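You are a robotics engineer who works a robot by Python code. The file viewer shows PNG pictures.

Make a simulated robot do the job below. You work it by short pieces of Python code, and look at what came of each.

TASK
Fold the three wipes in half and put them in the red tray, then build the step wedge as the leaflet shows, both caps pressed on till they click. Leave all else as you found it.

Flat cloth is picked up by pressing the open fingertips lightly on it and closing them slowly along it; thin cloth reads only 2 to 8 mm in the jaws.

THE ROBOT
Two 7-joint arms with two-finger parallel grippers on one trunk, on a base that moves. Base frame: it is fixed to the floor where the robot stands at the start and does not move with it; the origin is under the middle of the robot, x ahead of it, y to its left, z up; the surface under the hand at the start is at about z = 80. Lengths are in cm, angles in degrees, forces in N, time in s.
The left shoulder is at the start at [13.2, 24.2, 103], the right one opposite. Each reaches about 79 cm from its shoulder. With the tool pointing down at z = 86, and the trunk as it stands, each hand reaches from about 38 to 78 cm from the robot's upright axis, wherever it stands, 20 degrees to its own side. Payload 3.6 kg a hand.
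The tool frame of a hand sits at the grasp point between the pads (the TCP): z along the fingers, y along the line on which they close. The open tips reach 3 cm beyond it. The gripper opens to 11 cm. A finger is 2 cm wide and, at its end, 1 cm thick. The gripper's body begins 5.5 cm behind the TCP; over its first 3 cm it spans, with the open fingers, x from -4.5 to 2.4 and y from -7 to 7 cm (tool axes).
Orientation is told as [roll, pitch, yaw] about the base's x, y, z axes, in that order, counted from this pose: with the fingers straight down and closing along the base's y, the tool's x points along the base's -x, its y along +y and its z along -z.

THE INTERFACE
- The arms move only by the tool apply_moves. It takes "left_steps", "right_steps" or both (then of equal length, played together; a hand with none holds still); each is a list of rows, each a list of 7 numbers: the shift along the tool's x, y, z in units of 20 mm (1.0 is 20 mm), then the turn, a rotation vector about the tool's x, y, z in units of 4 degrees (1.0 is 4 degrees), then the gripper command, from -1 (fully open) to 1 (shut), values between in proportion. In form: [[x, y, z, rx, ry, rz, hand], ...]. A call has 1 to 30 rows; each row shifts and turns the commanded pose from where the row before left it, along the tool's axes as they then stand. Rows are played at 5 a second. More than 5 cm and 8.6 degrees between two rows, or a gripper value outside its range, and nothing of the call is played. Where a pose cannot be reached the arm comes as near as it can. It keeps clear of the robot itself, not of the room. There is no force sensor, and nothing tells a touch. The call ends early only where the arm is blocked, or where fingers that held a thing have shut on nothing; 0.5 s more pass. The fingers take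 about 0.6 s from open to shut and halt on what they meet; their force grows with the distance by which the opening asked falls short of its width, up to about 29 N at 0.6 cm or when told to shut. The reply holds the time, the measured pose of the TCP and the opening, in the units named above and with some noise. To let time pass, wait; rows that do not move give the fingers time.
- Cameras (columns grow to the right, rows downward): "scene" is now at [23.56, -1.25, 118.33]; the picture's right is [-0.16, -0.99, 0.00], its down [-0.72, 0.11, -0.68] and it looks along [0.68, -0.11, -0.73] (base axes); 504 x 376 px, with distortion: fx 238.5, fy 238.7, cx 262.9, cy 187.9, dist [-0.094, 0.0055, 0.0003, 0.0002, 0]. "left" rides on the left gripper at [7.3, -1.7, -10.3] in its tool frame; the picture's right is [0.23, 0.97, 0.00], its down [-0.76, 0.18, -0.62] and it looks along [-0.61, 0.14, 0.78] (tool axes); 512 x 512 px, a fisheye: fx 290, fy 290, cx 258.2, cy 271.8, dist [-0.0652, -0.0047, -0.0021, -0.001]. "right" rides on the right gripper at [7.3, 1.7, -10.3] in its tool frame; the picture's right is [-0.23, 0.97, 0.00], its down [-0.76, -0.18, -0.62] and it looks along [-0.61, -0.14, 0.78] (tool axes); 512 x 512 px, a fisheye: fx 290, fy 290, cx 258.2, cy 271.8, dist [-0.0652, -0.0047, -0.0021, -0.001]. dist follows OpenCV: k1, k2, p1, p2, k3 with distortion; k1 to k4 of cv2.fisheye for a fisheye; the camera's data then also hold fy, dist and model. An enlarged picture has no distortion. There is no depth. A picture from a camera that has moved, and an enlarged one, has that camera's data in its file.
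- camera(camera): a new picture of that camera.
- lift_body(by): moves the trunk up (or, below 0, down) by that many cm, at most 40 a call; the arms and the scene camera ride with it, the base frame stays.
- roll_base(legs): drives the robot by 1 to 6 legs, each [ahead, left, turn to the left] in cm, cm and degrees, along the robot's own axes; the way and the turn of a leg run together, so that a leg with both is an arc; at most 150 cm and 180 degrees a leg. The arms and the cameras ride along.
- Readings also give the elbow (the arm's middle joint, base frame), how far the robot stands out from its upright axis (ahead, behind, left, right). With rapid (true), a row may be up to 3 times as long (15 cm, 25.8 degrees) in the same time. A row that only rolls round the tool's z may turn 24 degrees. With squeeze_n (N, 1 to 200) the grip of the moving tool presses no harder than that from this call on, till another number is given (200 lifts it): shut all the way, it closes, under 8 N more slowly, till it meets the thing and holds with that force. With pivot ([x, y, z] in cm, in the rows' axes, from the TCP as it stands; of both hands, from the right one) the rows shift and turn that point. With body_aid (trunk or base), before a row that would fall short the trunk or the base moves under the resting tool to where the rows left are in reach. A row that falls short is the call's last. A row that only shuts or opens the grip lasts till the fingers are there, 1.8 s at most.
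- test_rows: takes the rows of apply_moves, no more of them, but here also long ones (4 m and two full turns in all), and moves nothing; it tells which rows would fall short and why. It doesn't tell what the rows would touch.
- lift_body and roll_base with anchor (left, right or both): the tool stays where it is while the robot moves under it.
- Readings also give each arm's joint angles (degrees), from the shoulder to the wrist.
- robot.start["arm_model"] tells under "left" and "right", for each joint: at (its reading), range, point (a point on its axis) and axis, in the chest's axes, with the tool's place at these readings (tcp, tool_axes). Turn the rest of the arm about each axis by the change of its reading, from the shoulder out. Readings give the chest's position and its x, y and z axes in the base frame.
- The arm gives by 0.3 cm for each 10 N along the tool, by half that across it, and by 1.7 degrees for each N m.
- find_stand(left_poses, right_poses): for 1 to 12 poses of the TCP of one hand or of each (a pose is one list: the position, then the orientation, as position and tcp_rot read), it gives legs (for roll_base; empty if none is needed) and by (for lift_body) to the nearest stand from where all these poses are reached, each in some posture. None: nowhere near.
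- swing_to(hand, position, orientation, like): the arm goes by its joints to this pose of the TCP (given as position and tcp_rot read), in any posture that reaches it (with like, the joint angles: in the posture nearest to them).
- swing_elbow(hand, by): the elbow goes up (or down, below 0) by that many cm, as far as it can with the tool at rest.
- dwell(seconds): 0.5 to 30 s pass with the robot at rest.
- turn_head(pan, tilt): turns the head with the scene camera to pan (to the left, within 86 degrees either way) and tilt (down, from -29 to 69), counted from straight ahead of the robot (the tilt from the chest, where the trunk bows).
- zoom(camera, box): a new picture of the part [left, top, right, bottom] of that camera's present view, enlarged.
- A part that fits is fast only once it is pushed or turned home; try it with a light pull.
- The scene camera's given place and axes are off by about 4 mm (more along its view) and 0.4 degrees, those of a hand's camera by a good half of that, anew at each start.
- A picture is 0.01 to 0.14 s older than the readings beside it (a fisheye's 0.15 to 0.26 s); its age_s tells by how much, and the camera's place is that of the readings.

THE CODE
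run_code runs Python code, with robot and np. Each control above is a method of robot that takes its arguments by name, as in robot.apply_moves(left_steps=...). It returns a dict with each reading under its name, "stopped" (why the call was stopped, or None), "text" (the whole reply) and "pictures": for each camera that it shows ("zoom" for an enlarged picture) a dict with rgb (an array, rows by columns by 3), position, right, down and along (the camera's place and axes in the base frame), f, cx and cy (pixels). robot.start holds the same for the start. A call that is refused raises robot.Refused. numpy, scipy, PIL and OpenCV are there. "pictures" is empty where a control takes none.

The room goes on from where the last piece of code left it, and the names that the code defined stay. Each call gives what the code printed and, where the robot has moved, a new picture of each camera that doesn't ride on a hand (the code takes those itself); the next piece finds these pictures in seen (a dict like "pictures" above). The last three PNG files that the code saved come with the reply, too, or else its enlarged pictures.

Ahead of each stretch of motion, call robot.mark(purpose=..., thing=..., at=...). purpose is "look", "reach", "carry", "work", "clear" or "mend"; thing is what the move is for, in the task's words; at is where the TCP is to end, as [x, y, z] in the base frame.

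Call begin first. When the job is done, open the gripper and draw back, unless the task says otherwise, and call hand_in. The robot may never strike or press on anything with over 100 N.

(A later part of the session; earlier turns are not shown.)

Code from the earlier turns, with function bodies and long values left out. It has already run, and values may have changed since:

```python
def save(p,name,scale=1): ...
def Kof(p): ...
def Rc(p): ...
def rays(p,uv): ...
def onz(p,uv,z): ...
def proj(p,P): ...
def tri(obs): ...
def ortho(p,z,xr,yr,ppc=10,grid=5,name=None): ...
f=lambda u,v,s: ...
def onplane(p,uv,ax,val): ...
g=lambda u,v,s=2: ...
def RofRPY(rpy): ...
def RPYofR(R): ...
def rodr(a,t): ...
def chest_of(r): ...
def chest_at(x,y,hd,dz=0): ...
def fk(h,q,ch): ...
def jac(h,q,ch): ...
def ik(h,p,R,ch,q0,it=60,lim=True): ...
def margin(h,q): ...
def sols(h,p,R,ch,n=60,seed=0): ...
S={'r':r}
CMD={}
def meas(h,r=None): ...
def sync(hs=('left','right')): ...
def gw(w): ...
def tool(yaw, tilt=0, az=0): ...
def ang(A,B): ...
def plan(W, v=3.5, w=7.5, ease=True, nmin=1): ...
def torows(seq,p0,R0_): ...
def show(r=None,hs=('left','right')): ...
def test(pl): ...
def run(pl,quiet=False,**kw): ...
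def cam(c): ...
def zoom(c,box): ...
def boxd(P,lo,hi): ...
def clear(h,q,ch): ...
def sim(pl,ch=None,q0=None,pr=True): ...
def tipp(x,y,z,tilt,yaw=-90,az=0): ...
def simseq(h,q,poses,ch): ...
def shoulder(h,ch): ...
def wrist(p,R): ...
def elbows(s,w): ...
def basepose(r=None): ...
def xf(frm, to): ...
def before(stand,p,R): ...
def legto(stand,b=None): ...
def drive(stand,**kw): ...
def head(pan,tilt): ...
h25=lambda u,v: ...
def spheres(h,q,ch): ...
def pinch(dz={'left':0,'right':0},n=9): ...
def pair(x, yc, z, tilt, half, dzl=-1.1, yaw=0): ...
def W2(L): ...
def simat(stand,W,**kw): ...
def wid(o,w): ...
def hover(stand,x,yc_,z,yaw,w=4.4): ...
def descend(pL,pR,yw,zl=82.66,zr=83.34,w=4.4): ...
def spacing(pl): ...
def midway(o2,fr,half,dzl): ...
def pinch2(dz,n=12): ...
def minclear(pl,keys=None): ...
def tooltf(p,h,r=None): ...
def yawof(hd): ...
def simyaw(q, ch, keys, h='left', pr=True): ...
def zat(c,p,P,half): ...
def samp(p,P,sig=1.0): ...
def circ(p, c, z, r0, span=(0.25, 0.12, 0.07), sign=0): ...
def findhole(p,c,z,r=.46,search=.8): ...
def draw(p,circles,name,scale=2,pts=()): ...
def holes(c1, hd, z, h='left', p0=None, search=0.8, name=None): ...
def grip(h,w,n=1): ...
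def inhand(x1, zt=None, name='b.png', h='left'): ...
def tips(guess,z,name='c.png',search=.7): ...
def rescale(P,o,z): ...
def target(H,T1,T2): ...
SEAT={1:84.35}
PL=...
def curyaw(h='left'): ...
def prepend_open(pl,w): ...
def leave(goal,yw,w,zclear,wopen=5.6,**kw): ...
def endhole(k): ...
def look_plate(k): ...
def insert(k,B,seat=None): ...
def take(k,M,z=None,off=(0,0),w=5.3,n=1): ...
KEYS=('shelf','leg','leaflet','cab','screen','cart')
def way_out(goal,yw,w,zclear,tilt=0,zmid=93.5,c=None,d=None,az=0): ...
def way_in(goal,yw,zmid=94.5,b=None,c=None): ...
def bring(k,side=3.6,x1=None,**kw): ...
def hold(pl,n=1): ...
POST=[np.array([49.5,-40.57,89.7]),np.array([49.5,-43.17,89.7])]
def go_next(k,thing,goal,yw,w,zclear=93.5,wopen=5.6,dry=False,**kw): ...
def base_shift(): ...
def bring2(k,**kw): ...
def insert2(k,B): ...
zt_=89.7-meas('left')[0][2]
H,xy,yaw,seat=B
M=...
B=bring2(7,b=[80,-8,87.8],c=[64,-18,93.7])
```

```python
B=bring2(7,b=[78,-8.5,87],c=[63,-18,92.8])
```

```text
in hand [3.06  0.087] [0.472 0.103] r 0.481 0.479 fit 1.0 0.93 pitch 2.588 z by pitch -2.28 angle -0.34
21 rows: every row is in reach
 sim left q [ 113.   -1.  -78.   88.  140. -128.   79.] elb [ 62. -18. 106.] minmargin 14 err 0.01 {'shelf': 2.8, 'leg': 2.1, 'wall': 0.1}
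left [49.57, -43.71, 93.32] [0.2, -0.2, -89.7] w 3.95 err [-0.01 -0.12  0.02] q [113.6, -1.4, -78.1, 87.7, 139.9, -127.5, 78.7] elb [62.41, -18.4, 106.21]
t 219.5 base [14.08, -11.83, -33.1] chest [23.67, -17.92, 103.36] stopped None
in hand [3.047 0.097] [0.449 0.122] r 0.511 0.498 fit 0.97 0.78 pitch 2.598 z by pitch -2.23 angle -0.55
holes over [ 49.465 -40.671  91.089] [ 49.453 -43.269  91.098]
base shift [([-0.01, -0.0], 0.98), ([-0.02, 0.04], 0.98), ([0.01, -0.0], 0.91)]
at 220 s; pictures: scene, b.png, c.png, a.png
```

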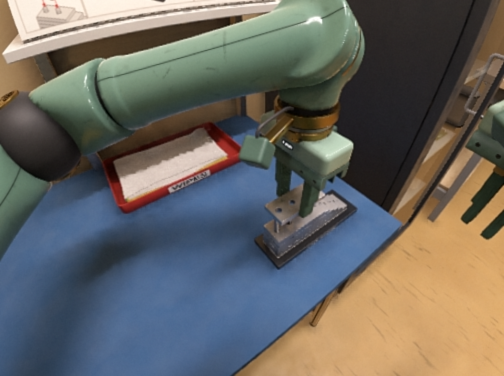

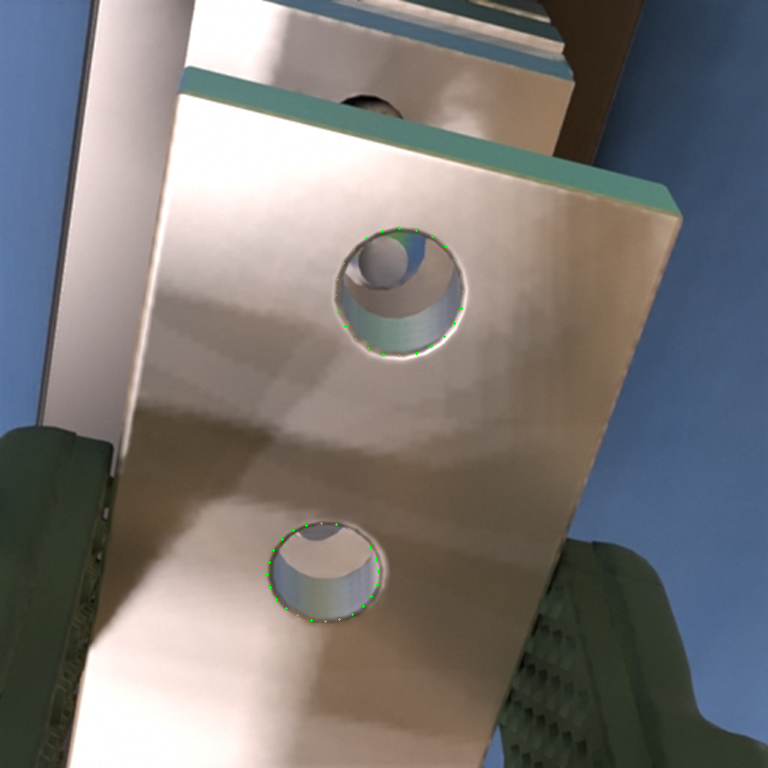

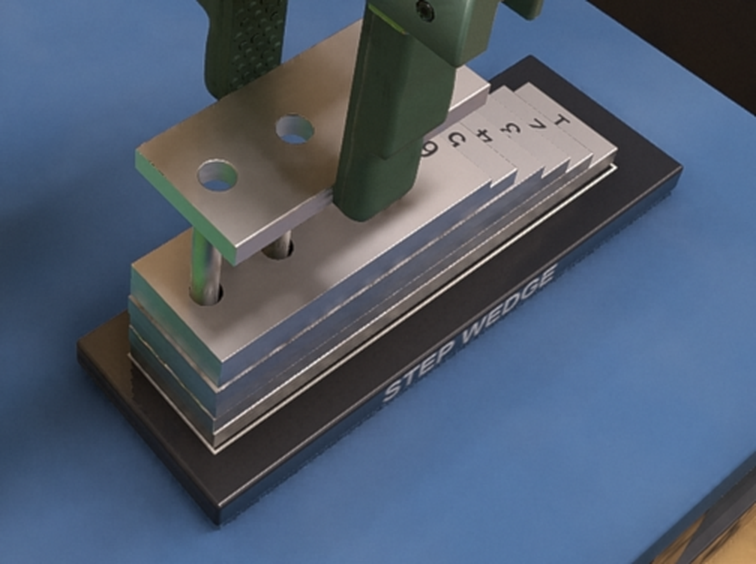

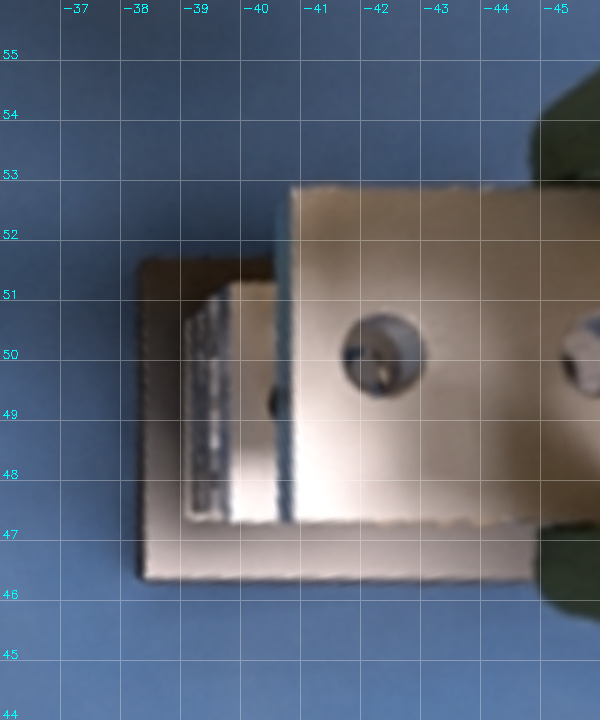

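```python
zt_=89.7-meas('left')[0][2]
print('tip in hand frame',onz(S['ih'],[g(383,262,1.5)],zt_),'hole',B[0][0]*[1,-1,-1],B[1:], CMD['left'][0])
for p,R,g_ in plan({'left':[([49.57,-43.6,93.3],None,None)]})['left']: pass
H_=inhand(3.05,-2.22,name='a.png')
```

```text
tip in hand frame [[ 2.81   0.134 -3.62 ]] hole [ 3.047  0.097 -2.22 ] (array([ 49.596, -43.567]), np.float64(-89.4516993459618), np.float64(89.08)) [ 49.575 -43.585  93.3  ]
in hand [3.045 0.094] [0.447 0.12 ] r 0.511 0.499 fit 0.97 0.82 pitch 2.599 z by pitch -2.23 angle -0.58
at 220 s; pictures: a.png
```

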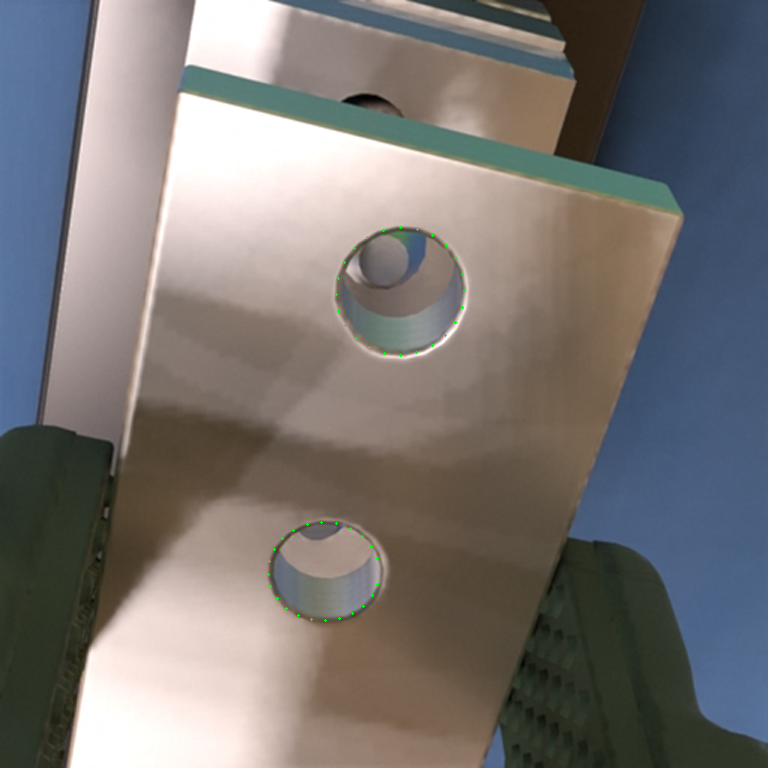

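```python
def rest(t=.5): S['r']=robot.dwell(seconds=t)
rest(); H_=inhand(3.05,-2.22,name='a.png'); show(hs=['left'])
P,R=meas('left'); F=np.diag([1.,-1,-1])
draw(S['ih'],[((F@R.T@(q-P))[:2],89.7-P[2],.225,(255,0,0)) for q in POST],'a.png',1.5);
```

```text
in hand [3.045 0.093] [0.433 0.115] r 0.512 0.496 fit 0.96 0.79 pitch 2.613 z by pitch -2.16 angle -0.49
left [49.59, -43.67, 93.33] [0.1, -0.2, -89.7] w 3.95 err [ 0.01 -0.08  0.03] q [113.6, -1.3, -78.0, 87.8, 139.9, -127.5, 78.7] elb [62.41, -18.4, 106.21]
t 220.0 base [14.08, -11.84, -33.1] chest [23.67, -17.9, 103.37] stopped None
at 220 s; pictures: scene, a.png
```

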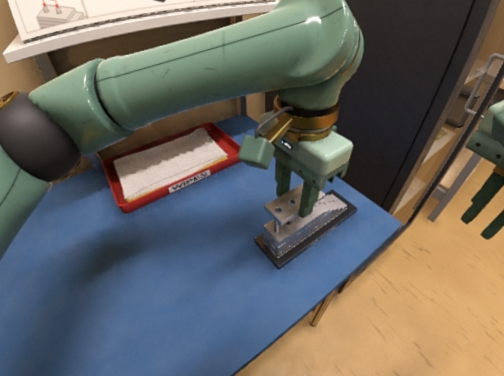

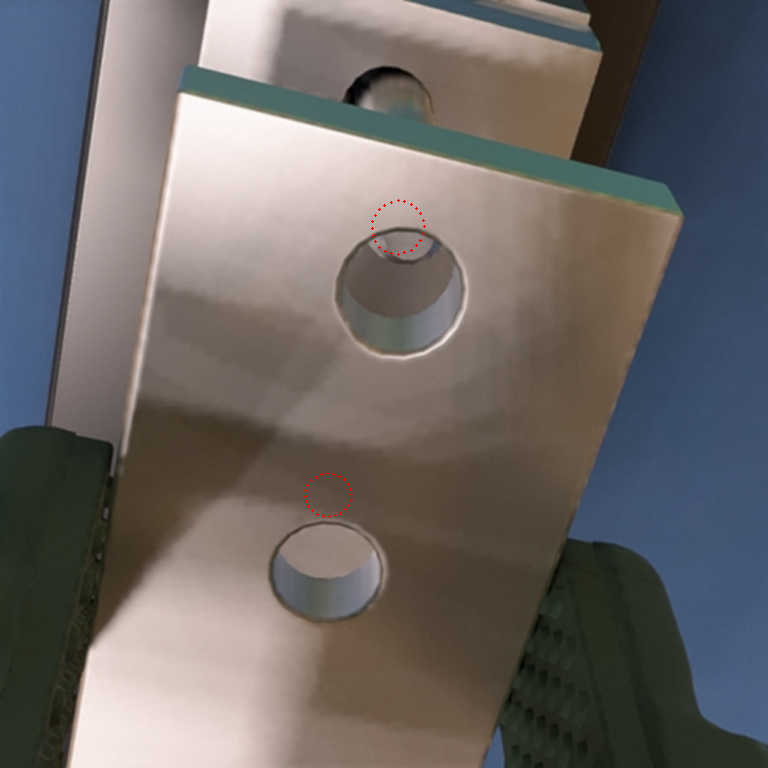

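```python
def hold(pl,n=3):
    for h in pl: pl[h]=pl[h]+[pl[h][-1]]*n
    return pl
H,xy,yaw,seat=B
insert2(7,(H,xy+[.02,0],-89.7,seat+.05))
```

```text
left [49.6, -43.65, 91.95] [0.1, -0.2, -89.7] w 3.95 err [-0.02 -0.08  0.05] q [111.8, -1.1, -78.6, 88.7, 137.6, -126.5, 78.3] elb [62.61, -18.28, 105.1]
t 221.1 base [14.08, -11.83, -33.1] chest [23.67, -17.91, 103.37] stopped None
in hand [3.068 0.103] [0.473 0.112] r 0.506 0.506 fit 0.96 0.86 pitch 2.596 z by pitch -2.24 angle -0.21
left [49.61, -43.62, 89.16] [0.1, -0.2, -89.7] w 3.95 err [-0.01 -0.05  0.2 ] q [108.0, -0.8, -79.7, 89.7, 133.0, -124.6, 77.2] elb [62.7, -18.31, 103.11]
t 222.4 base [14.08, -11.83, -33.1] chest [23.63, -17.85, 103.37] stopped None
in hand [3.048 0.086] [0.428 0.09 ] r 0.476 0.505 fit 0.62 0.64 pitch 2.621 z by pitch -2.12 angle -0.09
seat 89.16 expected 89.13
at 222 s; pictures: scene, a.png, b.png, c.png
```

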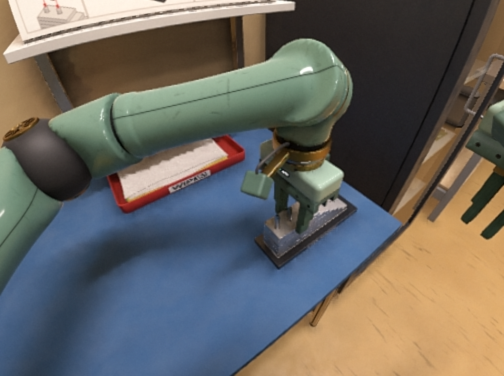

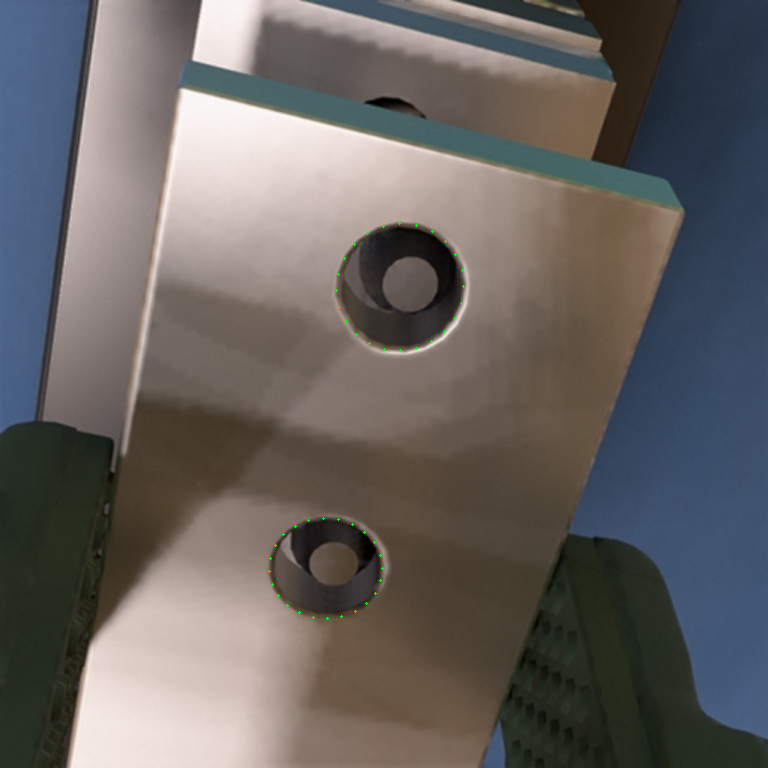

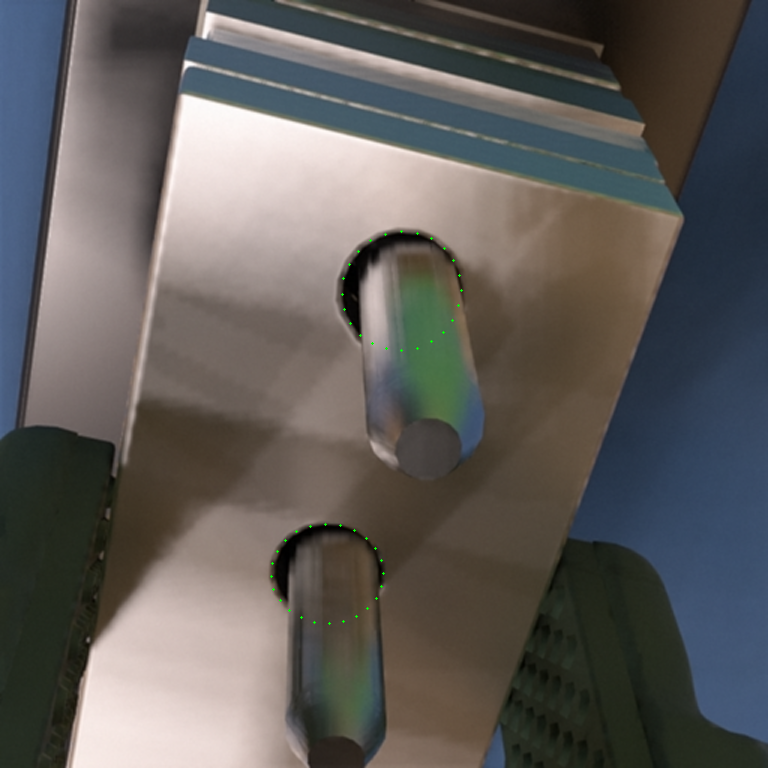

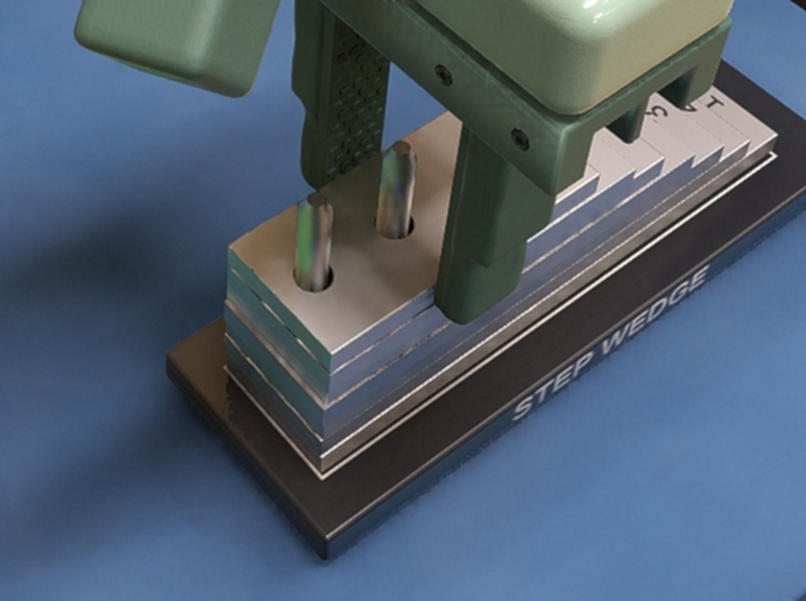

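```python
PL[8]=(74.1,28.4,119)
if go_next('plate 7','plate 8',[74.1,28.4,85.3],yawof(PL[8][2]),6,c=[63,-10,93.5]):
    M=look_plate(8); save(base_shift()[0],'c.png',1.5)
```

```text
27 rows: every row is in reach
 sim left q [ 122.  115.  -94.   95.  127. -122.   -6.] elb [ 46.  32. 100.] minmargin 9 err 0.0 {}
left [49.57, -43.6, 88.98] [0.0, -0.1, -89.8] w 5.56 err [-0.05 -0.03  0.02] q [107.9, -0.8, -79.8, 89.9, 132.8, -124.5, 77.3] elb [62.71, -18.29, 102.98]
t 223.0 base [14.08, -11.84, -33.1] chest [23.66, -17.9, 103.34] stopped None
left [74.0, 28.31, 85.29] [-0.1, 0.1, -61.1] w 5.84 err [-0.1  -0.09 -0.01] q [123.8, 115.5, -94.5, 95.5, 127.8, -124.4, -4.9] elb [45.59, 31.7, 99.7]
t 229.3 base [14.08, -11.83, -33.1] chest [23.71, -17.88, 103.32] stopped None
holes [72.76  30.428] [74.029 28.154] r 0.474 0.474 fit 1.0 1.0 pitch 2.604 z by pitch 80.77 hd 119.16
centre [74.051 28.113] hd 119.15596450420935
base shift [([0.0, 0.03], 0.96), ([0.01, -0.02], 0.99), ([-0.01, -0.0], 0.85)]
at 229 s; pictures: scene, a.png, b.png, c.png
```

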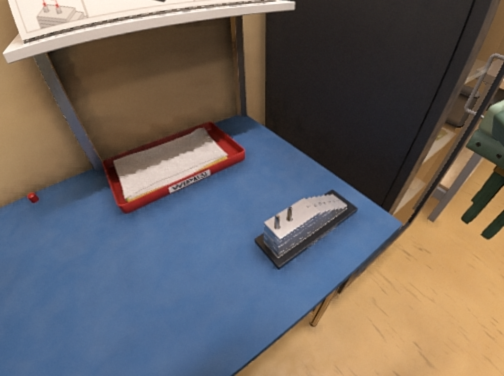

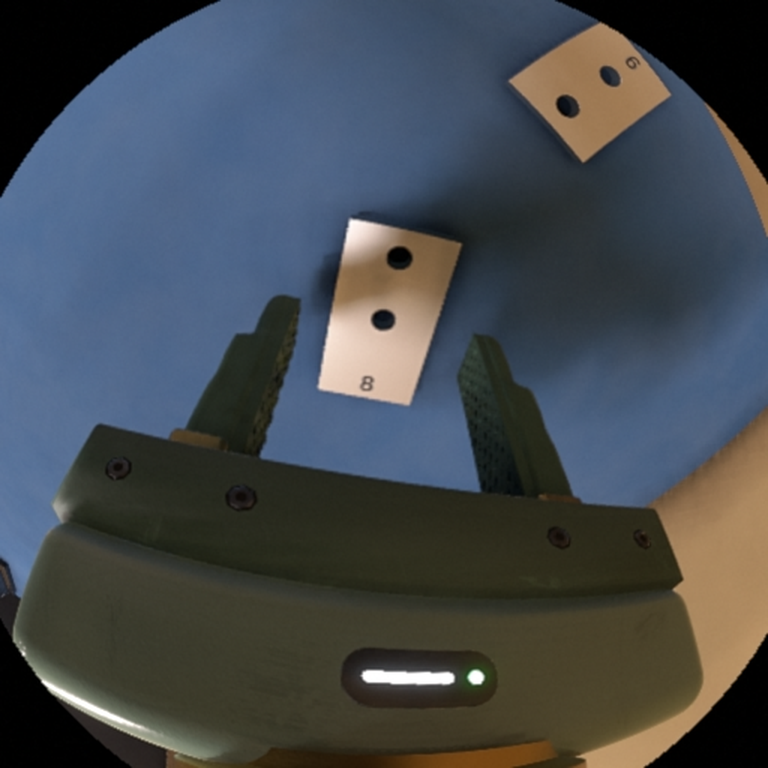

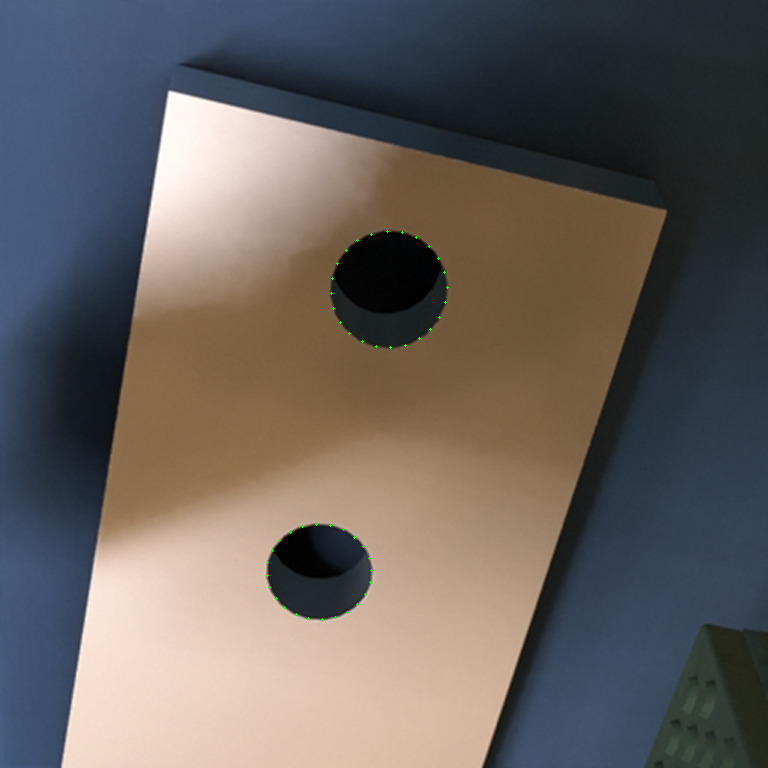

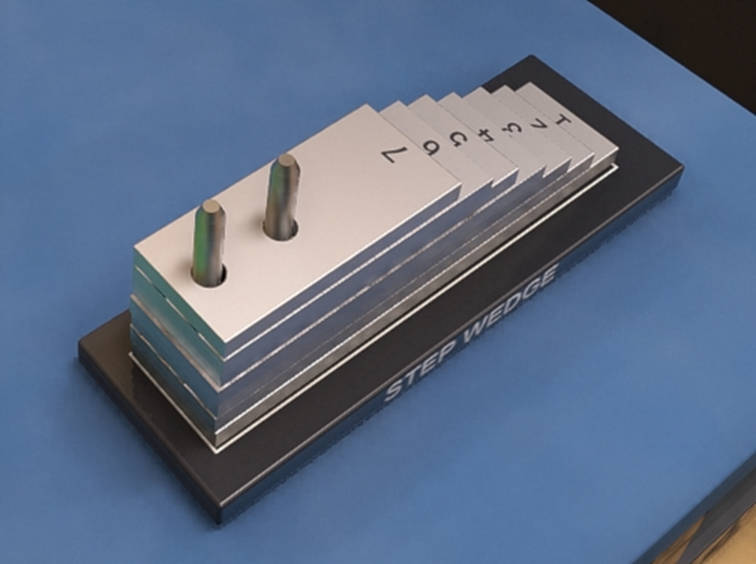

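```python
CORR=np.array([.02,.04])
take(8,M,z=83.0)
B=bring2(8,c=[63,-12,94])
P,R=meas('left'); draw(S['ih'],[((F@R.T@(q-P))[:2],89.7-P[2],.225,(255,0,0)) for q in POST],'b.png',1.5);
```

```text
left [73.95, 28.06, 83.06] [-0.1, 0.1, -60.6] w 5.25 err [-0.1  -0.05  0.06] q [124.7, 116.1, -98.8, 96.2, 124.0, -119.1, -7.1] elb [45.39, 31.82, 99.2]
t 230.3 base [14.08, -11.83, -33.1] chest [23.7, -17.87, 103.33] stopped None
left [73.96, 28.05, 83.06] [0.0, 0.0, -60.6] w 3.95 err [-0.09 -0.06  0.06] q [124.7, 116.1, -98.9, 96.1, 123.9, -118.9, -7.2] elb [45.39, 31.82, 99.2]
t 230.8 base [14.08, -11.83, -33.1] chest [23.67, -17.88, 103.33] stopped None
in hand [2.744 0.111] [0.148 0.12 ] r 0.473 0.471 fit 1.0 1.0 pitch 2.596 z by pitch -2.24 angle -0.2
27 rows: every row is in reach
 sim left q [ 111.   -1.  -75.   88.  141. -132.   82.] elb [ 62. -18. 105.] minmargin 7 err 0.0 {}
left [49.63, -43.41, 93.3] [-0.2, -0.1, -89.8] w 3.95 err [-0.01 -0.13  0.  ] q [111.7, -1.3, -76.0, 88.4, 140.5, -130.7, 81.0] elb [62.5, -18.4, 105.19]
t 236.5 base [14.08, -11.84, -33.1] chest [23.69, -17.91, 103.34] stopped None
in hand [3.431 0.681] [0.504 0.953] r 0.43 0.481 fit 0.47 0.35 pitch 2.94 z by pitch -0.77 angle -5.3
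holes over [ 48.929 -39.985  91.076] [ 48.668 -42.914  91.082]
base shift [([-0.01, 0.0], 0.99), ([-0.01, -0.05], 0.98), ([0.0, 0.0], 0.85)]
at 236 s; pictures: scene, c.png, a.png, b.png
```

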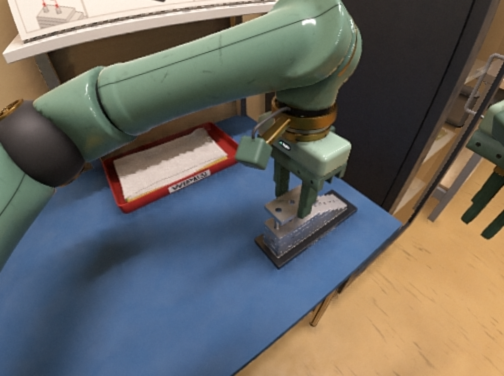

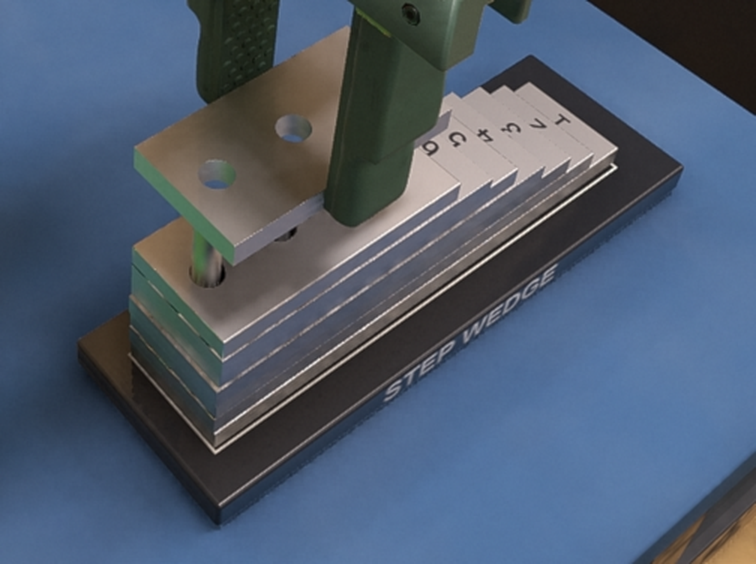

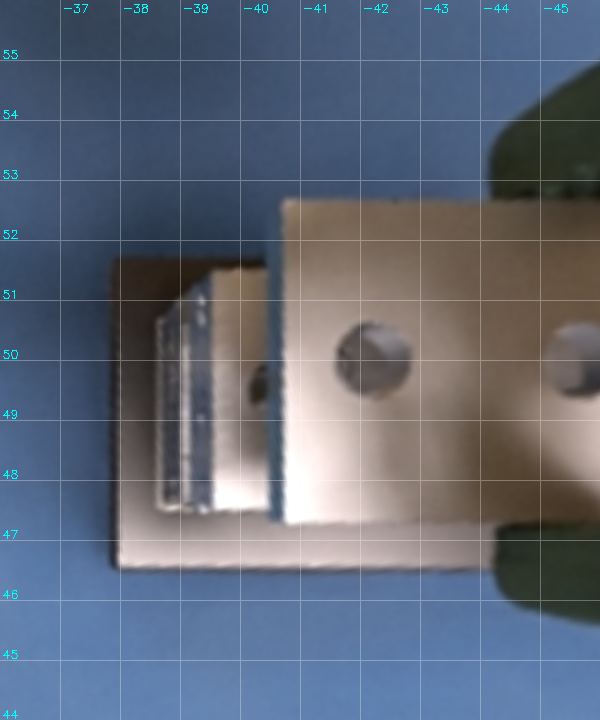

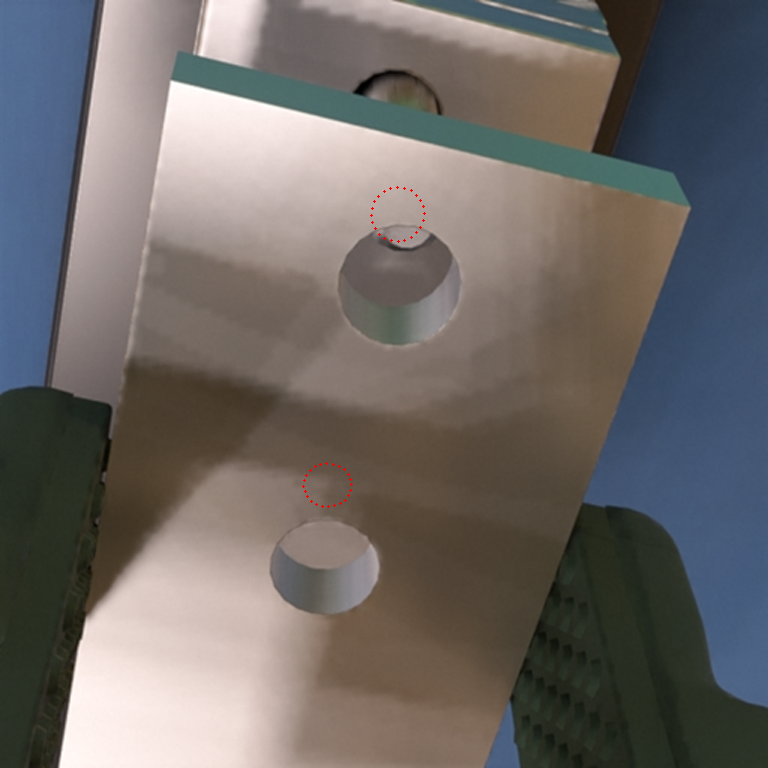

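```python
def inhand2(Hp,name='b.png',h='left',zt=-2.22):
    def tf(p):
        q=tooltf(p,h); q['position']=F@q['position']
        for k in('right','down','along'): q[k]=F@q[k]
        return q
    p0=tf(cam(h)); c1=(F@Hp[0])[:2]; c2=(F@Hp[1])[:2]; uv=proj(p0,[[*c1,zt],[*c2,zt]])
    p=tf(zat(h,p0,[*(c1+c2)/2,zt],max(55,np.linalg.norm(uv[0]-uv[1])*1.25)))
    a=findhole(p,c1,zt,.48,.2); b=findhole(p,c2,zt,.48,.2)
    P,R=meas(h); draw(p,[(a[0],zt,a[1],(0,255,0)),(b[0],zt,b[1],(0,255,0))]+[((F@R.T@(q-P))[:2],89.7-P[2],.225,(255,0,0)) for q in POST],name,1.5)
    print('in hand',a[0],b[0],'fit',round(a[2],2),round(b[2],2),'pitch',round(np.linalg.norm(a[0]-b[0]),3)); S['ih']=p
    return F@np.r_[a[0],zt],F@np.r_[b[0],zt],min(a[2],b[2])
def insert3(k,H,xy,yaw,seat):
    zmid=max(91.9,seat+.7)
    run(plan({'left':[([*xy,92.9],tool(yaw),None),([*xy,zmid],None,None)]},v=.6))
    e=meas('left')[0]-CMD['left'][0]; H2=inhand2(H,name='a.png')
    assert e[2]<.15 and np.linalg.norm(H2[0]-H[0])<.12,'caught'
    run(plan({'left':[([*xy,seat+.4],None,None),([*xy,seat-.17],None,None)]},v=.8))
    inhand2(H); save(zoom('scene',[240,185,340,275]),'c.png',1.6)
    SEAT[k]=float(meas('left')[0][2]); print('seat',SEAT[k],'expected',seat)
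H=inhand2((np.array([2.744,-.111,2.22]),np.array([.148,-.12,2.22])))
assert abs(H[0][0]-2.744)<.08
xy=CMD['left'][0][:2]+[.03,.0]; print(xy)
insert3(8,H,xy,-89.8,90.0)
```

```text
in hand [2.749 0.108] [0.149 0.115] fit 0.94 0.99 pitch 2.6
[ 49.671 -43.276]
left [49.69, -43.39, 91.94] [-0.2, -0.1, -89.8] w 3.95 err [ 0.02 -0.11  0.04] q [109.9, -1.0, -76.5, 89.2, 138.2, -129.8, 80.5] elb [62.69, -18.3, 104.19]
t 238.1 base [14.08, -11.84, -33.1] chest [23.69, -17.91, 103.34] stopped None
in hand [2.741 0.095] [0.133 0.105] fit 0.97 0.93 pitch 2.608
left [49.61, -43.4, 89.91] [-0.2, -0.2, -89.8] w 3.95 err [-0.06 -0.12  0.08] q [107.1, -0.8, -77.2, 90.1, 134.8, -128.5, 79.8] elb [62.7, -18.3, 102.68]
t 239.2 base [14.08, -11.83, -33.1] chest [23.68, -17.9, 103.34] stopped None
in hand [2.738 0.072] [0.131 0.077] fit 0.69 0.58 pitch 2.607
seat 89.91 expected 90.0
at 239 s; pictures: scene, a.png, b.png, c.png
```

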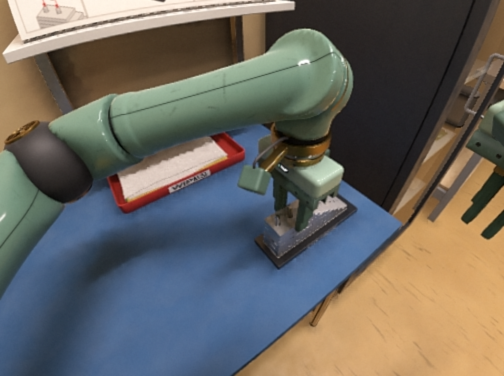

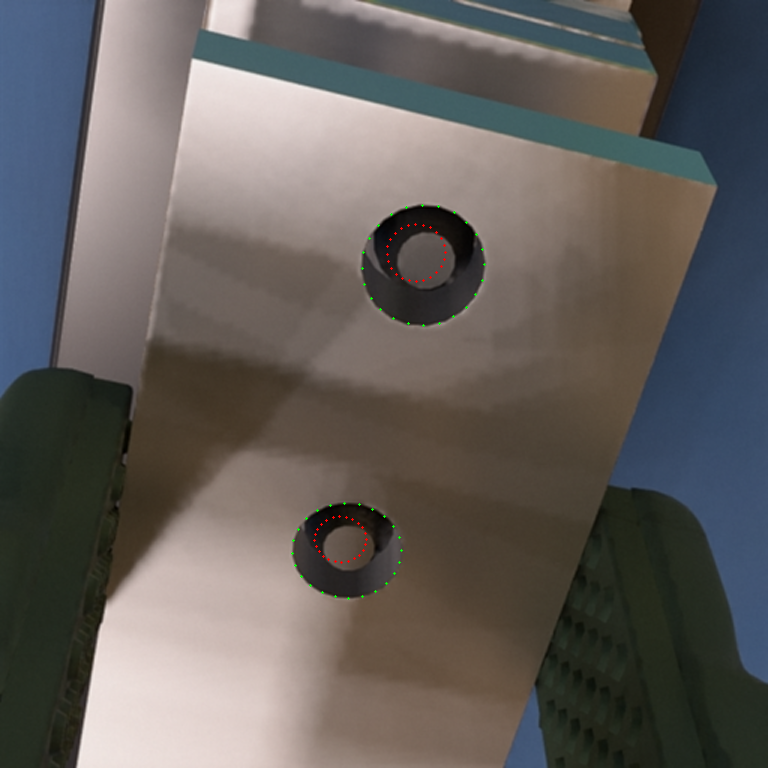

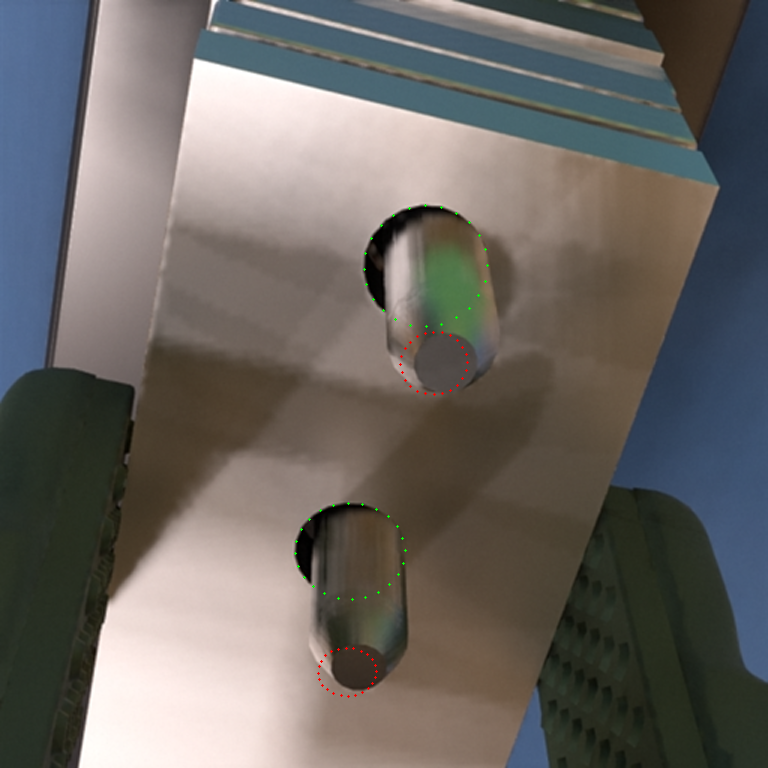

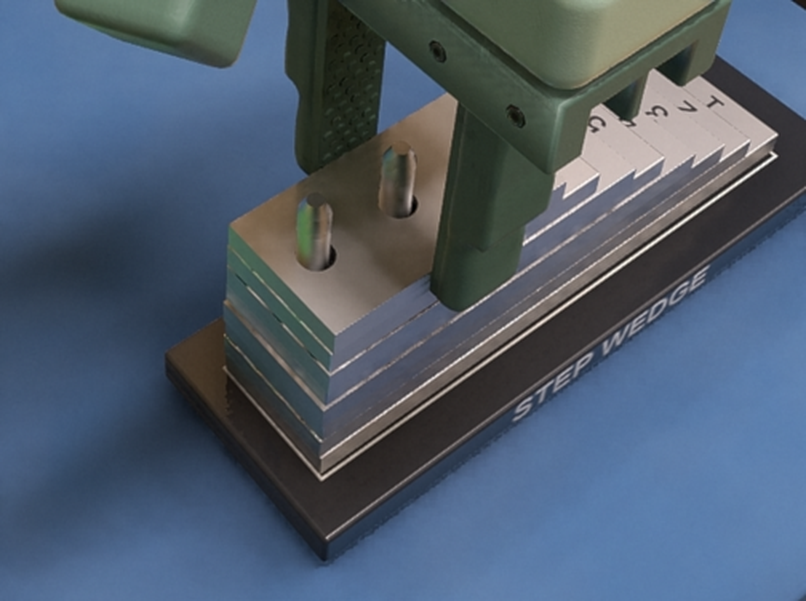

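```python
PL[9]=(72.8,41.2,-90)
if go_next('plate 8','plate 9',[72.8,41.2,85.3],90,6,c=[63,-6,93.5]):
    M=look_plate(9); save(base_shift()[0],'c.png',1.5)
```

```text
30 rows: every row is in reach
 sim left q [ 148.  116.  -97.   69.  119. -143.  129.] elb [47. 31. 95.] minmargin 7 err 0.0 {}
left [49.62, -43.38, 89.83] [0.0, 0.1, -89.8] w 5.56 err [-0.05 -0.1   0.  ] q [107.2, -0.9, -77.5, 90.1, 134.9, -128.6, 79.9] elb [62.7, -18.3, 102.68]
t 240.0 base [14.08, -11.83, -33.1] chest [23.69, -17.91, 103.34] stopped None
left [72.66, 41.11, 85.28] [-0.2, 0.2, 89.9] w 5.98 err [-0.14 -0.09 -0.02] q [116.4, 115.6, -88.5, 70.1, 124.6, -119.4, 117.4] elb [45.28, 31.9, 101.21]
t 246.8 base [14.08, -11.83, -33.1] chest [23.74, -17.88, 103.2] stopped None
holes [73.136 39.226] [73.159 41.85 ] r 0.484 0.482 fit 1.0 1.0 pitch 2.624 z by pitch 80.89 hd -90.5
centre [73.153 41.126] hd -90.49686601041338
base shift [([-0.01, 0.01], 0.98), ([-0.01, 0.02], 0.99), ([-0.02, 0.0], 0.85)]
at 247 s; pictures: scene, a.png, b.png, c.png
```

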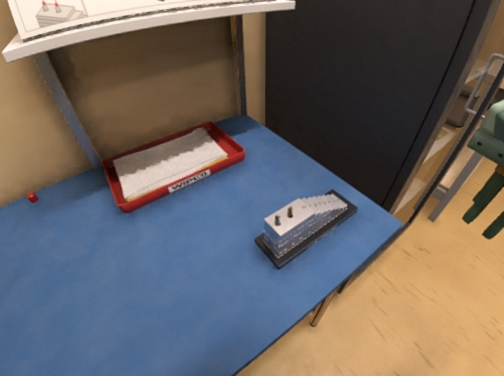

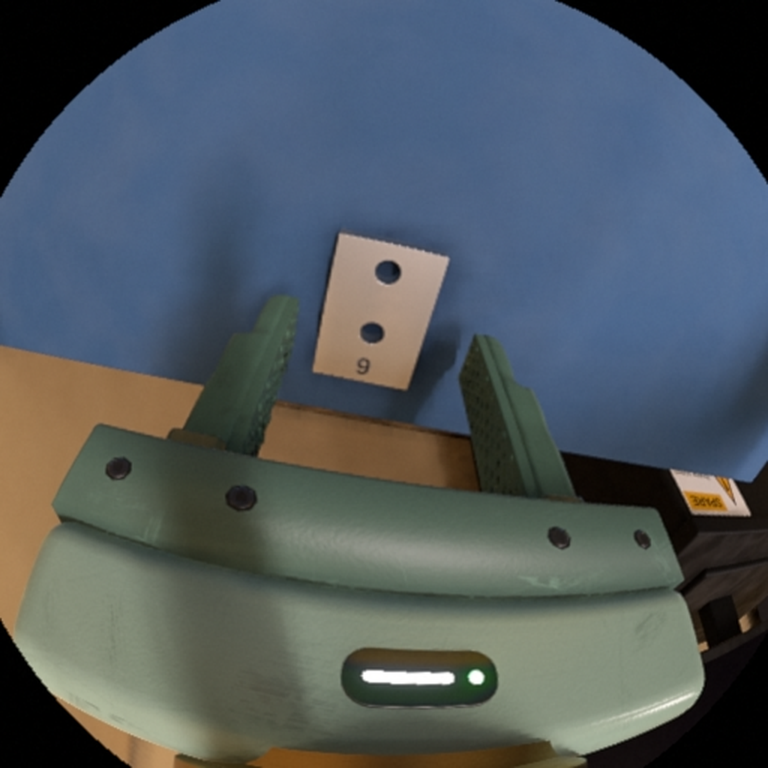

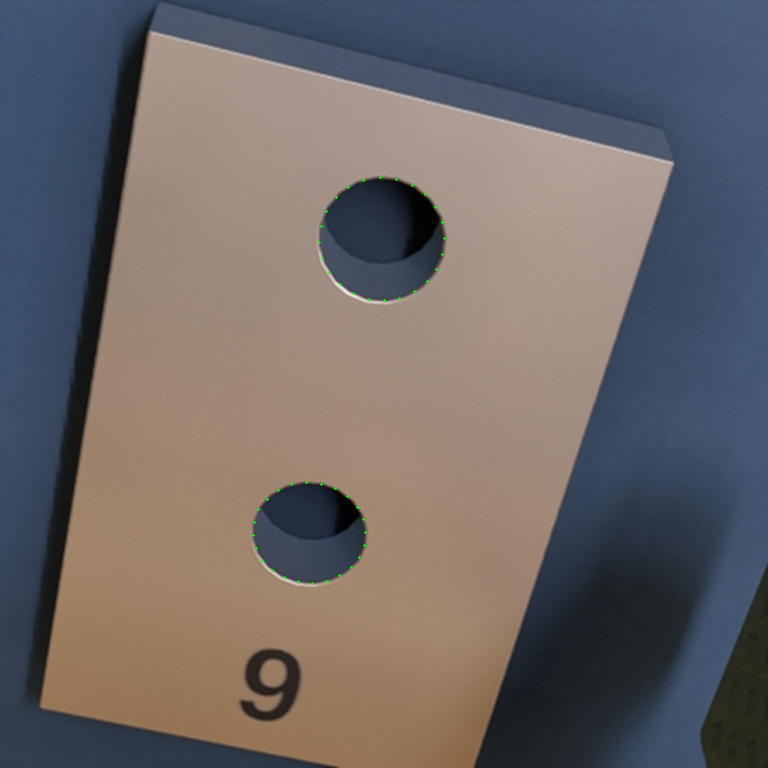

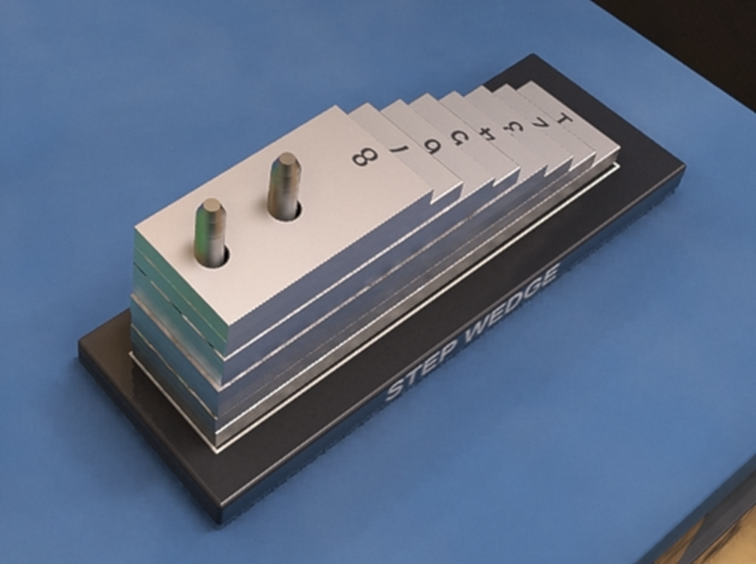

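```python
POST=[np.array([49.55,-40.6,89.68]),np.array([49.55,-43.2,89.68])]
take(9,M,z=83.08,off=(.05,0))
zp_=meas('left')[0][2]; H=inhand(1.9,-2.22,name='a.png'); assert H[2]>.8
xy,yaw=target(H,POST[0],POST[1]); xy=xy+[.0,.08]
W=way_in([*xy,93.3],yaw,c=[63,-6,94]); W[-2]=(np.array([xy[0]+2,xy[1]+3,94.6]),W[-2][1],None)
pl=hold(plan({'left':W},v=3.8,w=7.9)); r=test(pl); sim(pl); assert 'every row' in r['text'] and minclear(pl,KEYS)>2
robot.mark(purpose='carry',thing='plate 9',at=[float(xy[0]),float(xy[1]),90.75])
run(pl)
H=inhand2(H); P,R=meas('left'); print('holes over',P+R@H[0],P+R@H[1]); save(base_shift()[0],'c.png',1.5)
```

```text
left [73.06, 41.11, 83.13] [-0.1, 0.2, 89.4] w 5.28 err [-0.14 -0.02  0.05] q [120.8, 115.2, -94.2, 69.1, 121.6, -116.1, 114.9] elb [45.7, 31.81, 100.21]
t 248.0 base [14.08, -11.83, -33.1] chest [23.73, -17.89, 103.25] stopped None
left [73.09, 41.09, 83.1] [0.1, 0.1, 89.4] w 3.92 err [-0.11 -0.04  0.02] q [120.7, 115.0, -94.2, 69.0, 121.6, -116.2, 114.9] elb [45.79, 31.8, 100.19]
t 248.8 base [14.08, -11.84, -33.1] chest [23.72, -17.89, 103.25] stopped None
in hand [1.856 0.216] [-0.762  0.21 ] r 0.482 0.48 fit 1.0 1.0 pitch 2.617 z by pitch -2.14 angle 0.13
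29 rows: every row is in reach
 sim left q [ 102.   -3.  -65.   91.  149. -155.  100.] elb [ 62. -19. 100.] minmargin 5 err 0.0 {}
left [49.82, -42.47, 93.33] [0.0, -0.1, -89.9] w 3.92 err [ 0.06 -0.1   0.03] q [108.7, -0.6, -72.2, 91.0, 142.6, -137.6, 86.8] elb [62.9, -18.09, 103.59]
t 255.5 base [14.08, -11.84, -33.1] chest [23.75, -17.94, 103.2] stopped None
in hand [1.759 0.078] [-0.861  0.083] fit 0.88 0.89 pitch 2.62
holes over [ 49.739 -40.715  91.107] [ 49.739 -43.335  91.112]
base shift [([-0.02, -0.02], 0.97), ([-0.03, -0.01], 0.99), ([0.33, 0.0], 0.73)]
at 256 s; pictures: scene, a.png, b.png, c.png
```

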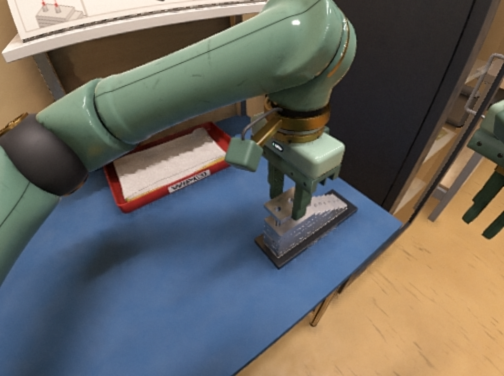

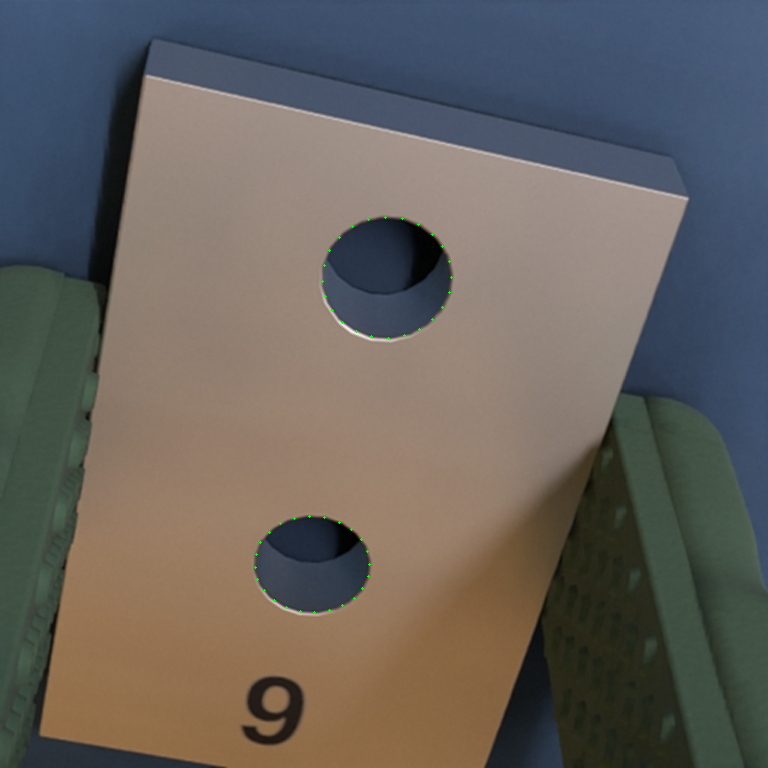

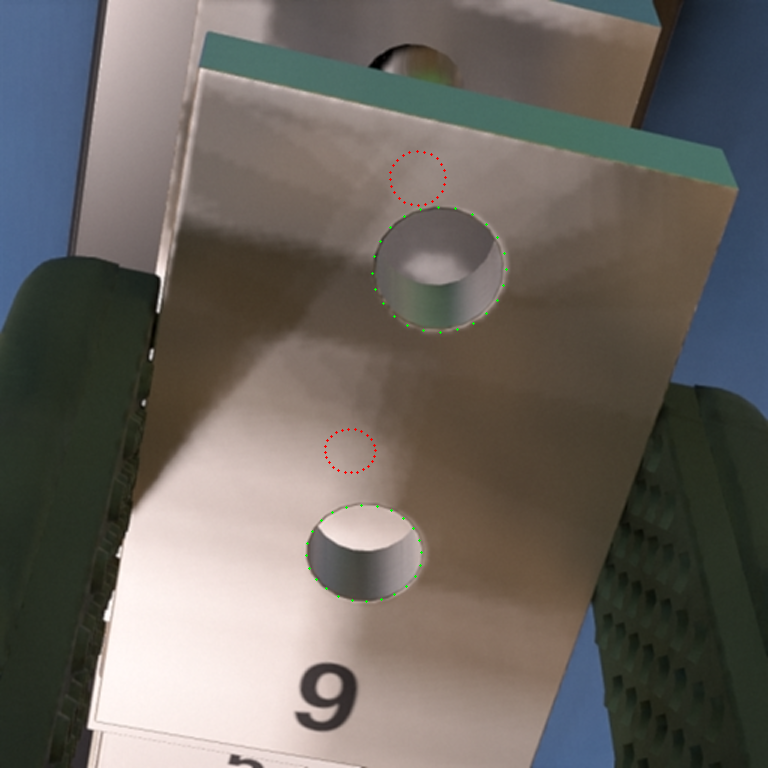

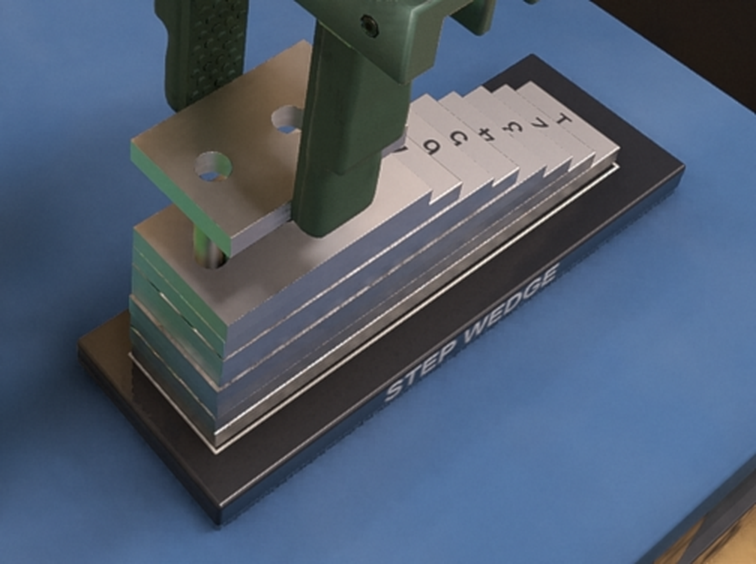

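```python
xy=CMD['left'][0][:2]+[-.2,.07]; print(xy)
run(plan({'left':[([*xy,93.05],tool(-89.9),None),([*xy,91.9],None,None)]},v=.5))
e=meas('left')[0]-CMD['left'][0]; H2=inhand2(H,name='a.png')
assert e[2]<.15 and np.linalg.norm(H2[0]-H[0])<.12,'caught'
run(plan({'left':[([*xy,91.0],None,None),([*xy,90.45],None,None)]},v=.7))
inhand2(H); save(zoom('scene',[240,185,340,275]),'c.png',1.6)
```

```text
[ 49.561 -42.297]
left [49.6, -42.37, 91.89] [0.1, -0.1, -89.9] w 3.92 err [ 0.04 -0.07 -0.01] q [106.8, -0.4, -72.9, 92.3, 140.2, -136.6, 86.6] elb [63.02, -18.1, 102.51]
t 256.6 base [14.08, -11.83, -33.1] chest [23.76, -17.94, 103.2] stopped None
in hand [1.787 0.08 ] [-0.838  0.077] fit 1.0 1.0 pitch 2.625
left [49.58, -42.37, 90.72] [0.1, -0.1, -89.9] w 3.92 err [ 0.02 -0.07  0.27] q [105.1, -0.3, -73.4, 92.7, 138.1, -136.0, 86.1] elb [62.99, -17.99, 101.61]
t 257.6 base [14.08, -11.83, -33.1] chest [23.73, -17.91, 103.21] stopped None
in hand [1.787 0.069] [-0.834  0.066] fit 0.72 0.71 pitch 2.621
at 258 s; pictures: scene, a.png, b.png, c.png
```

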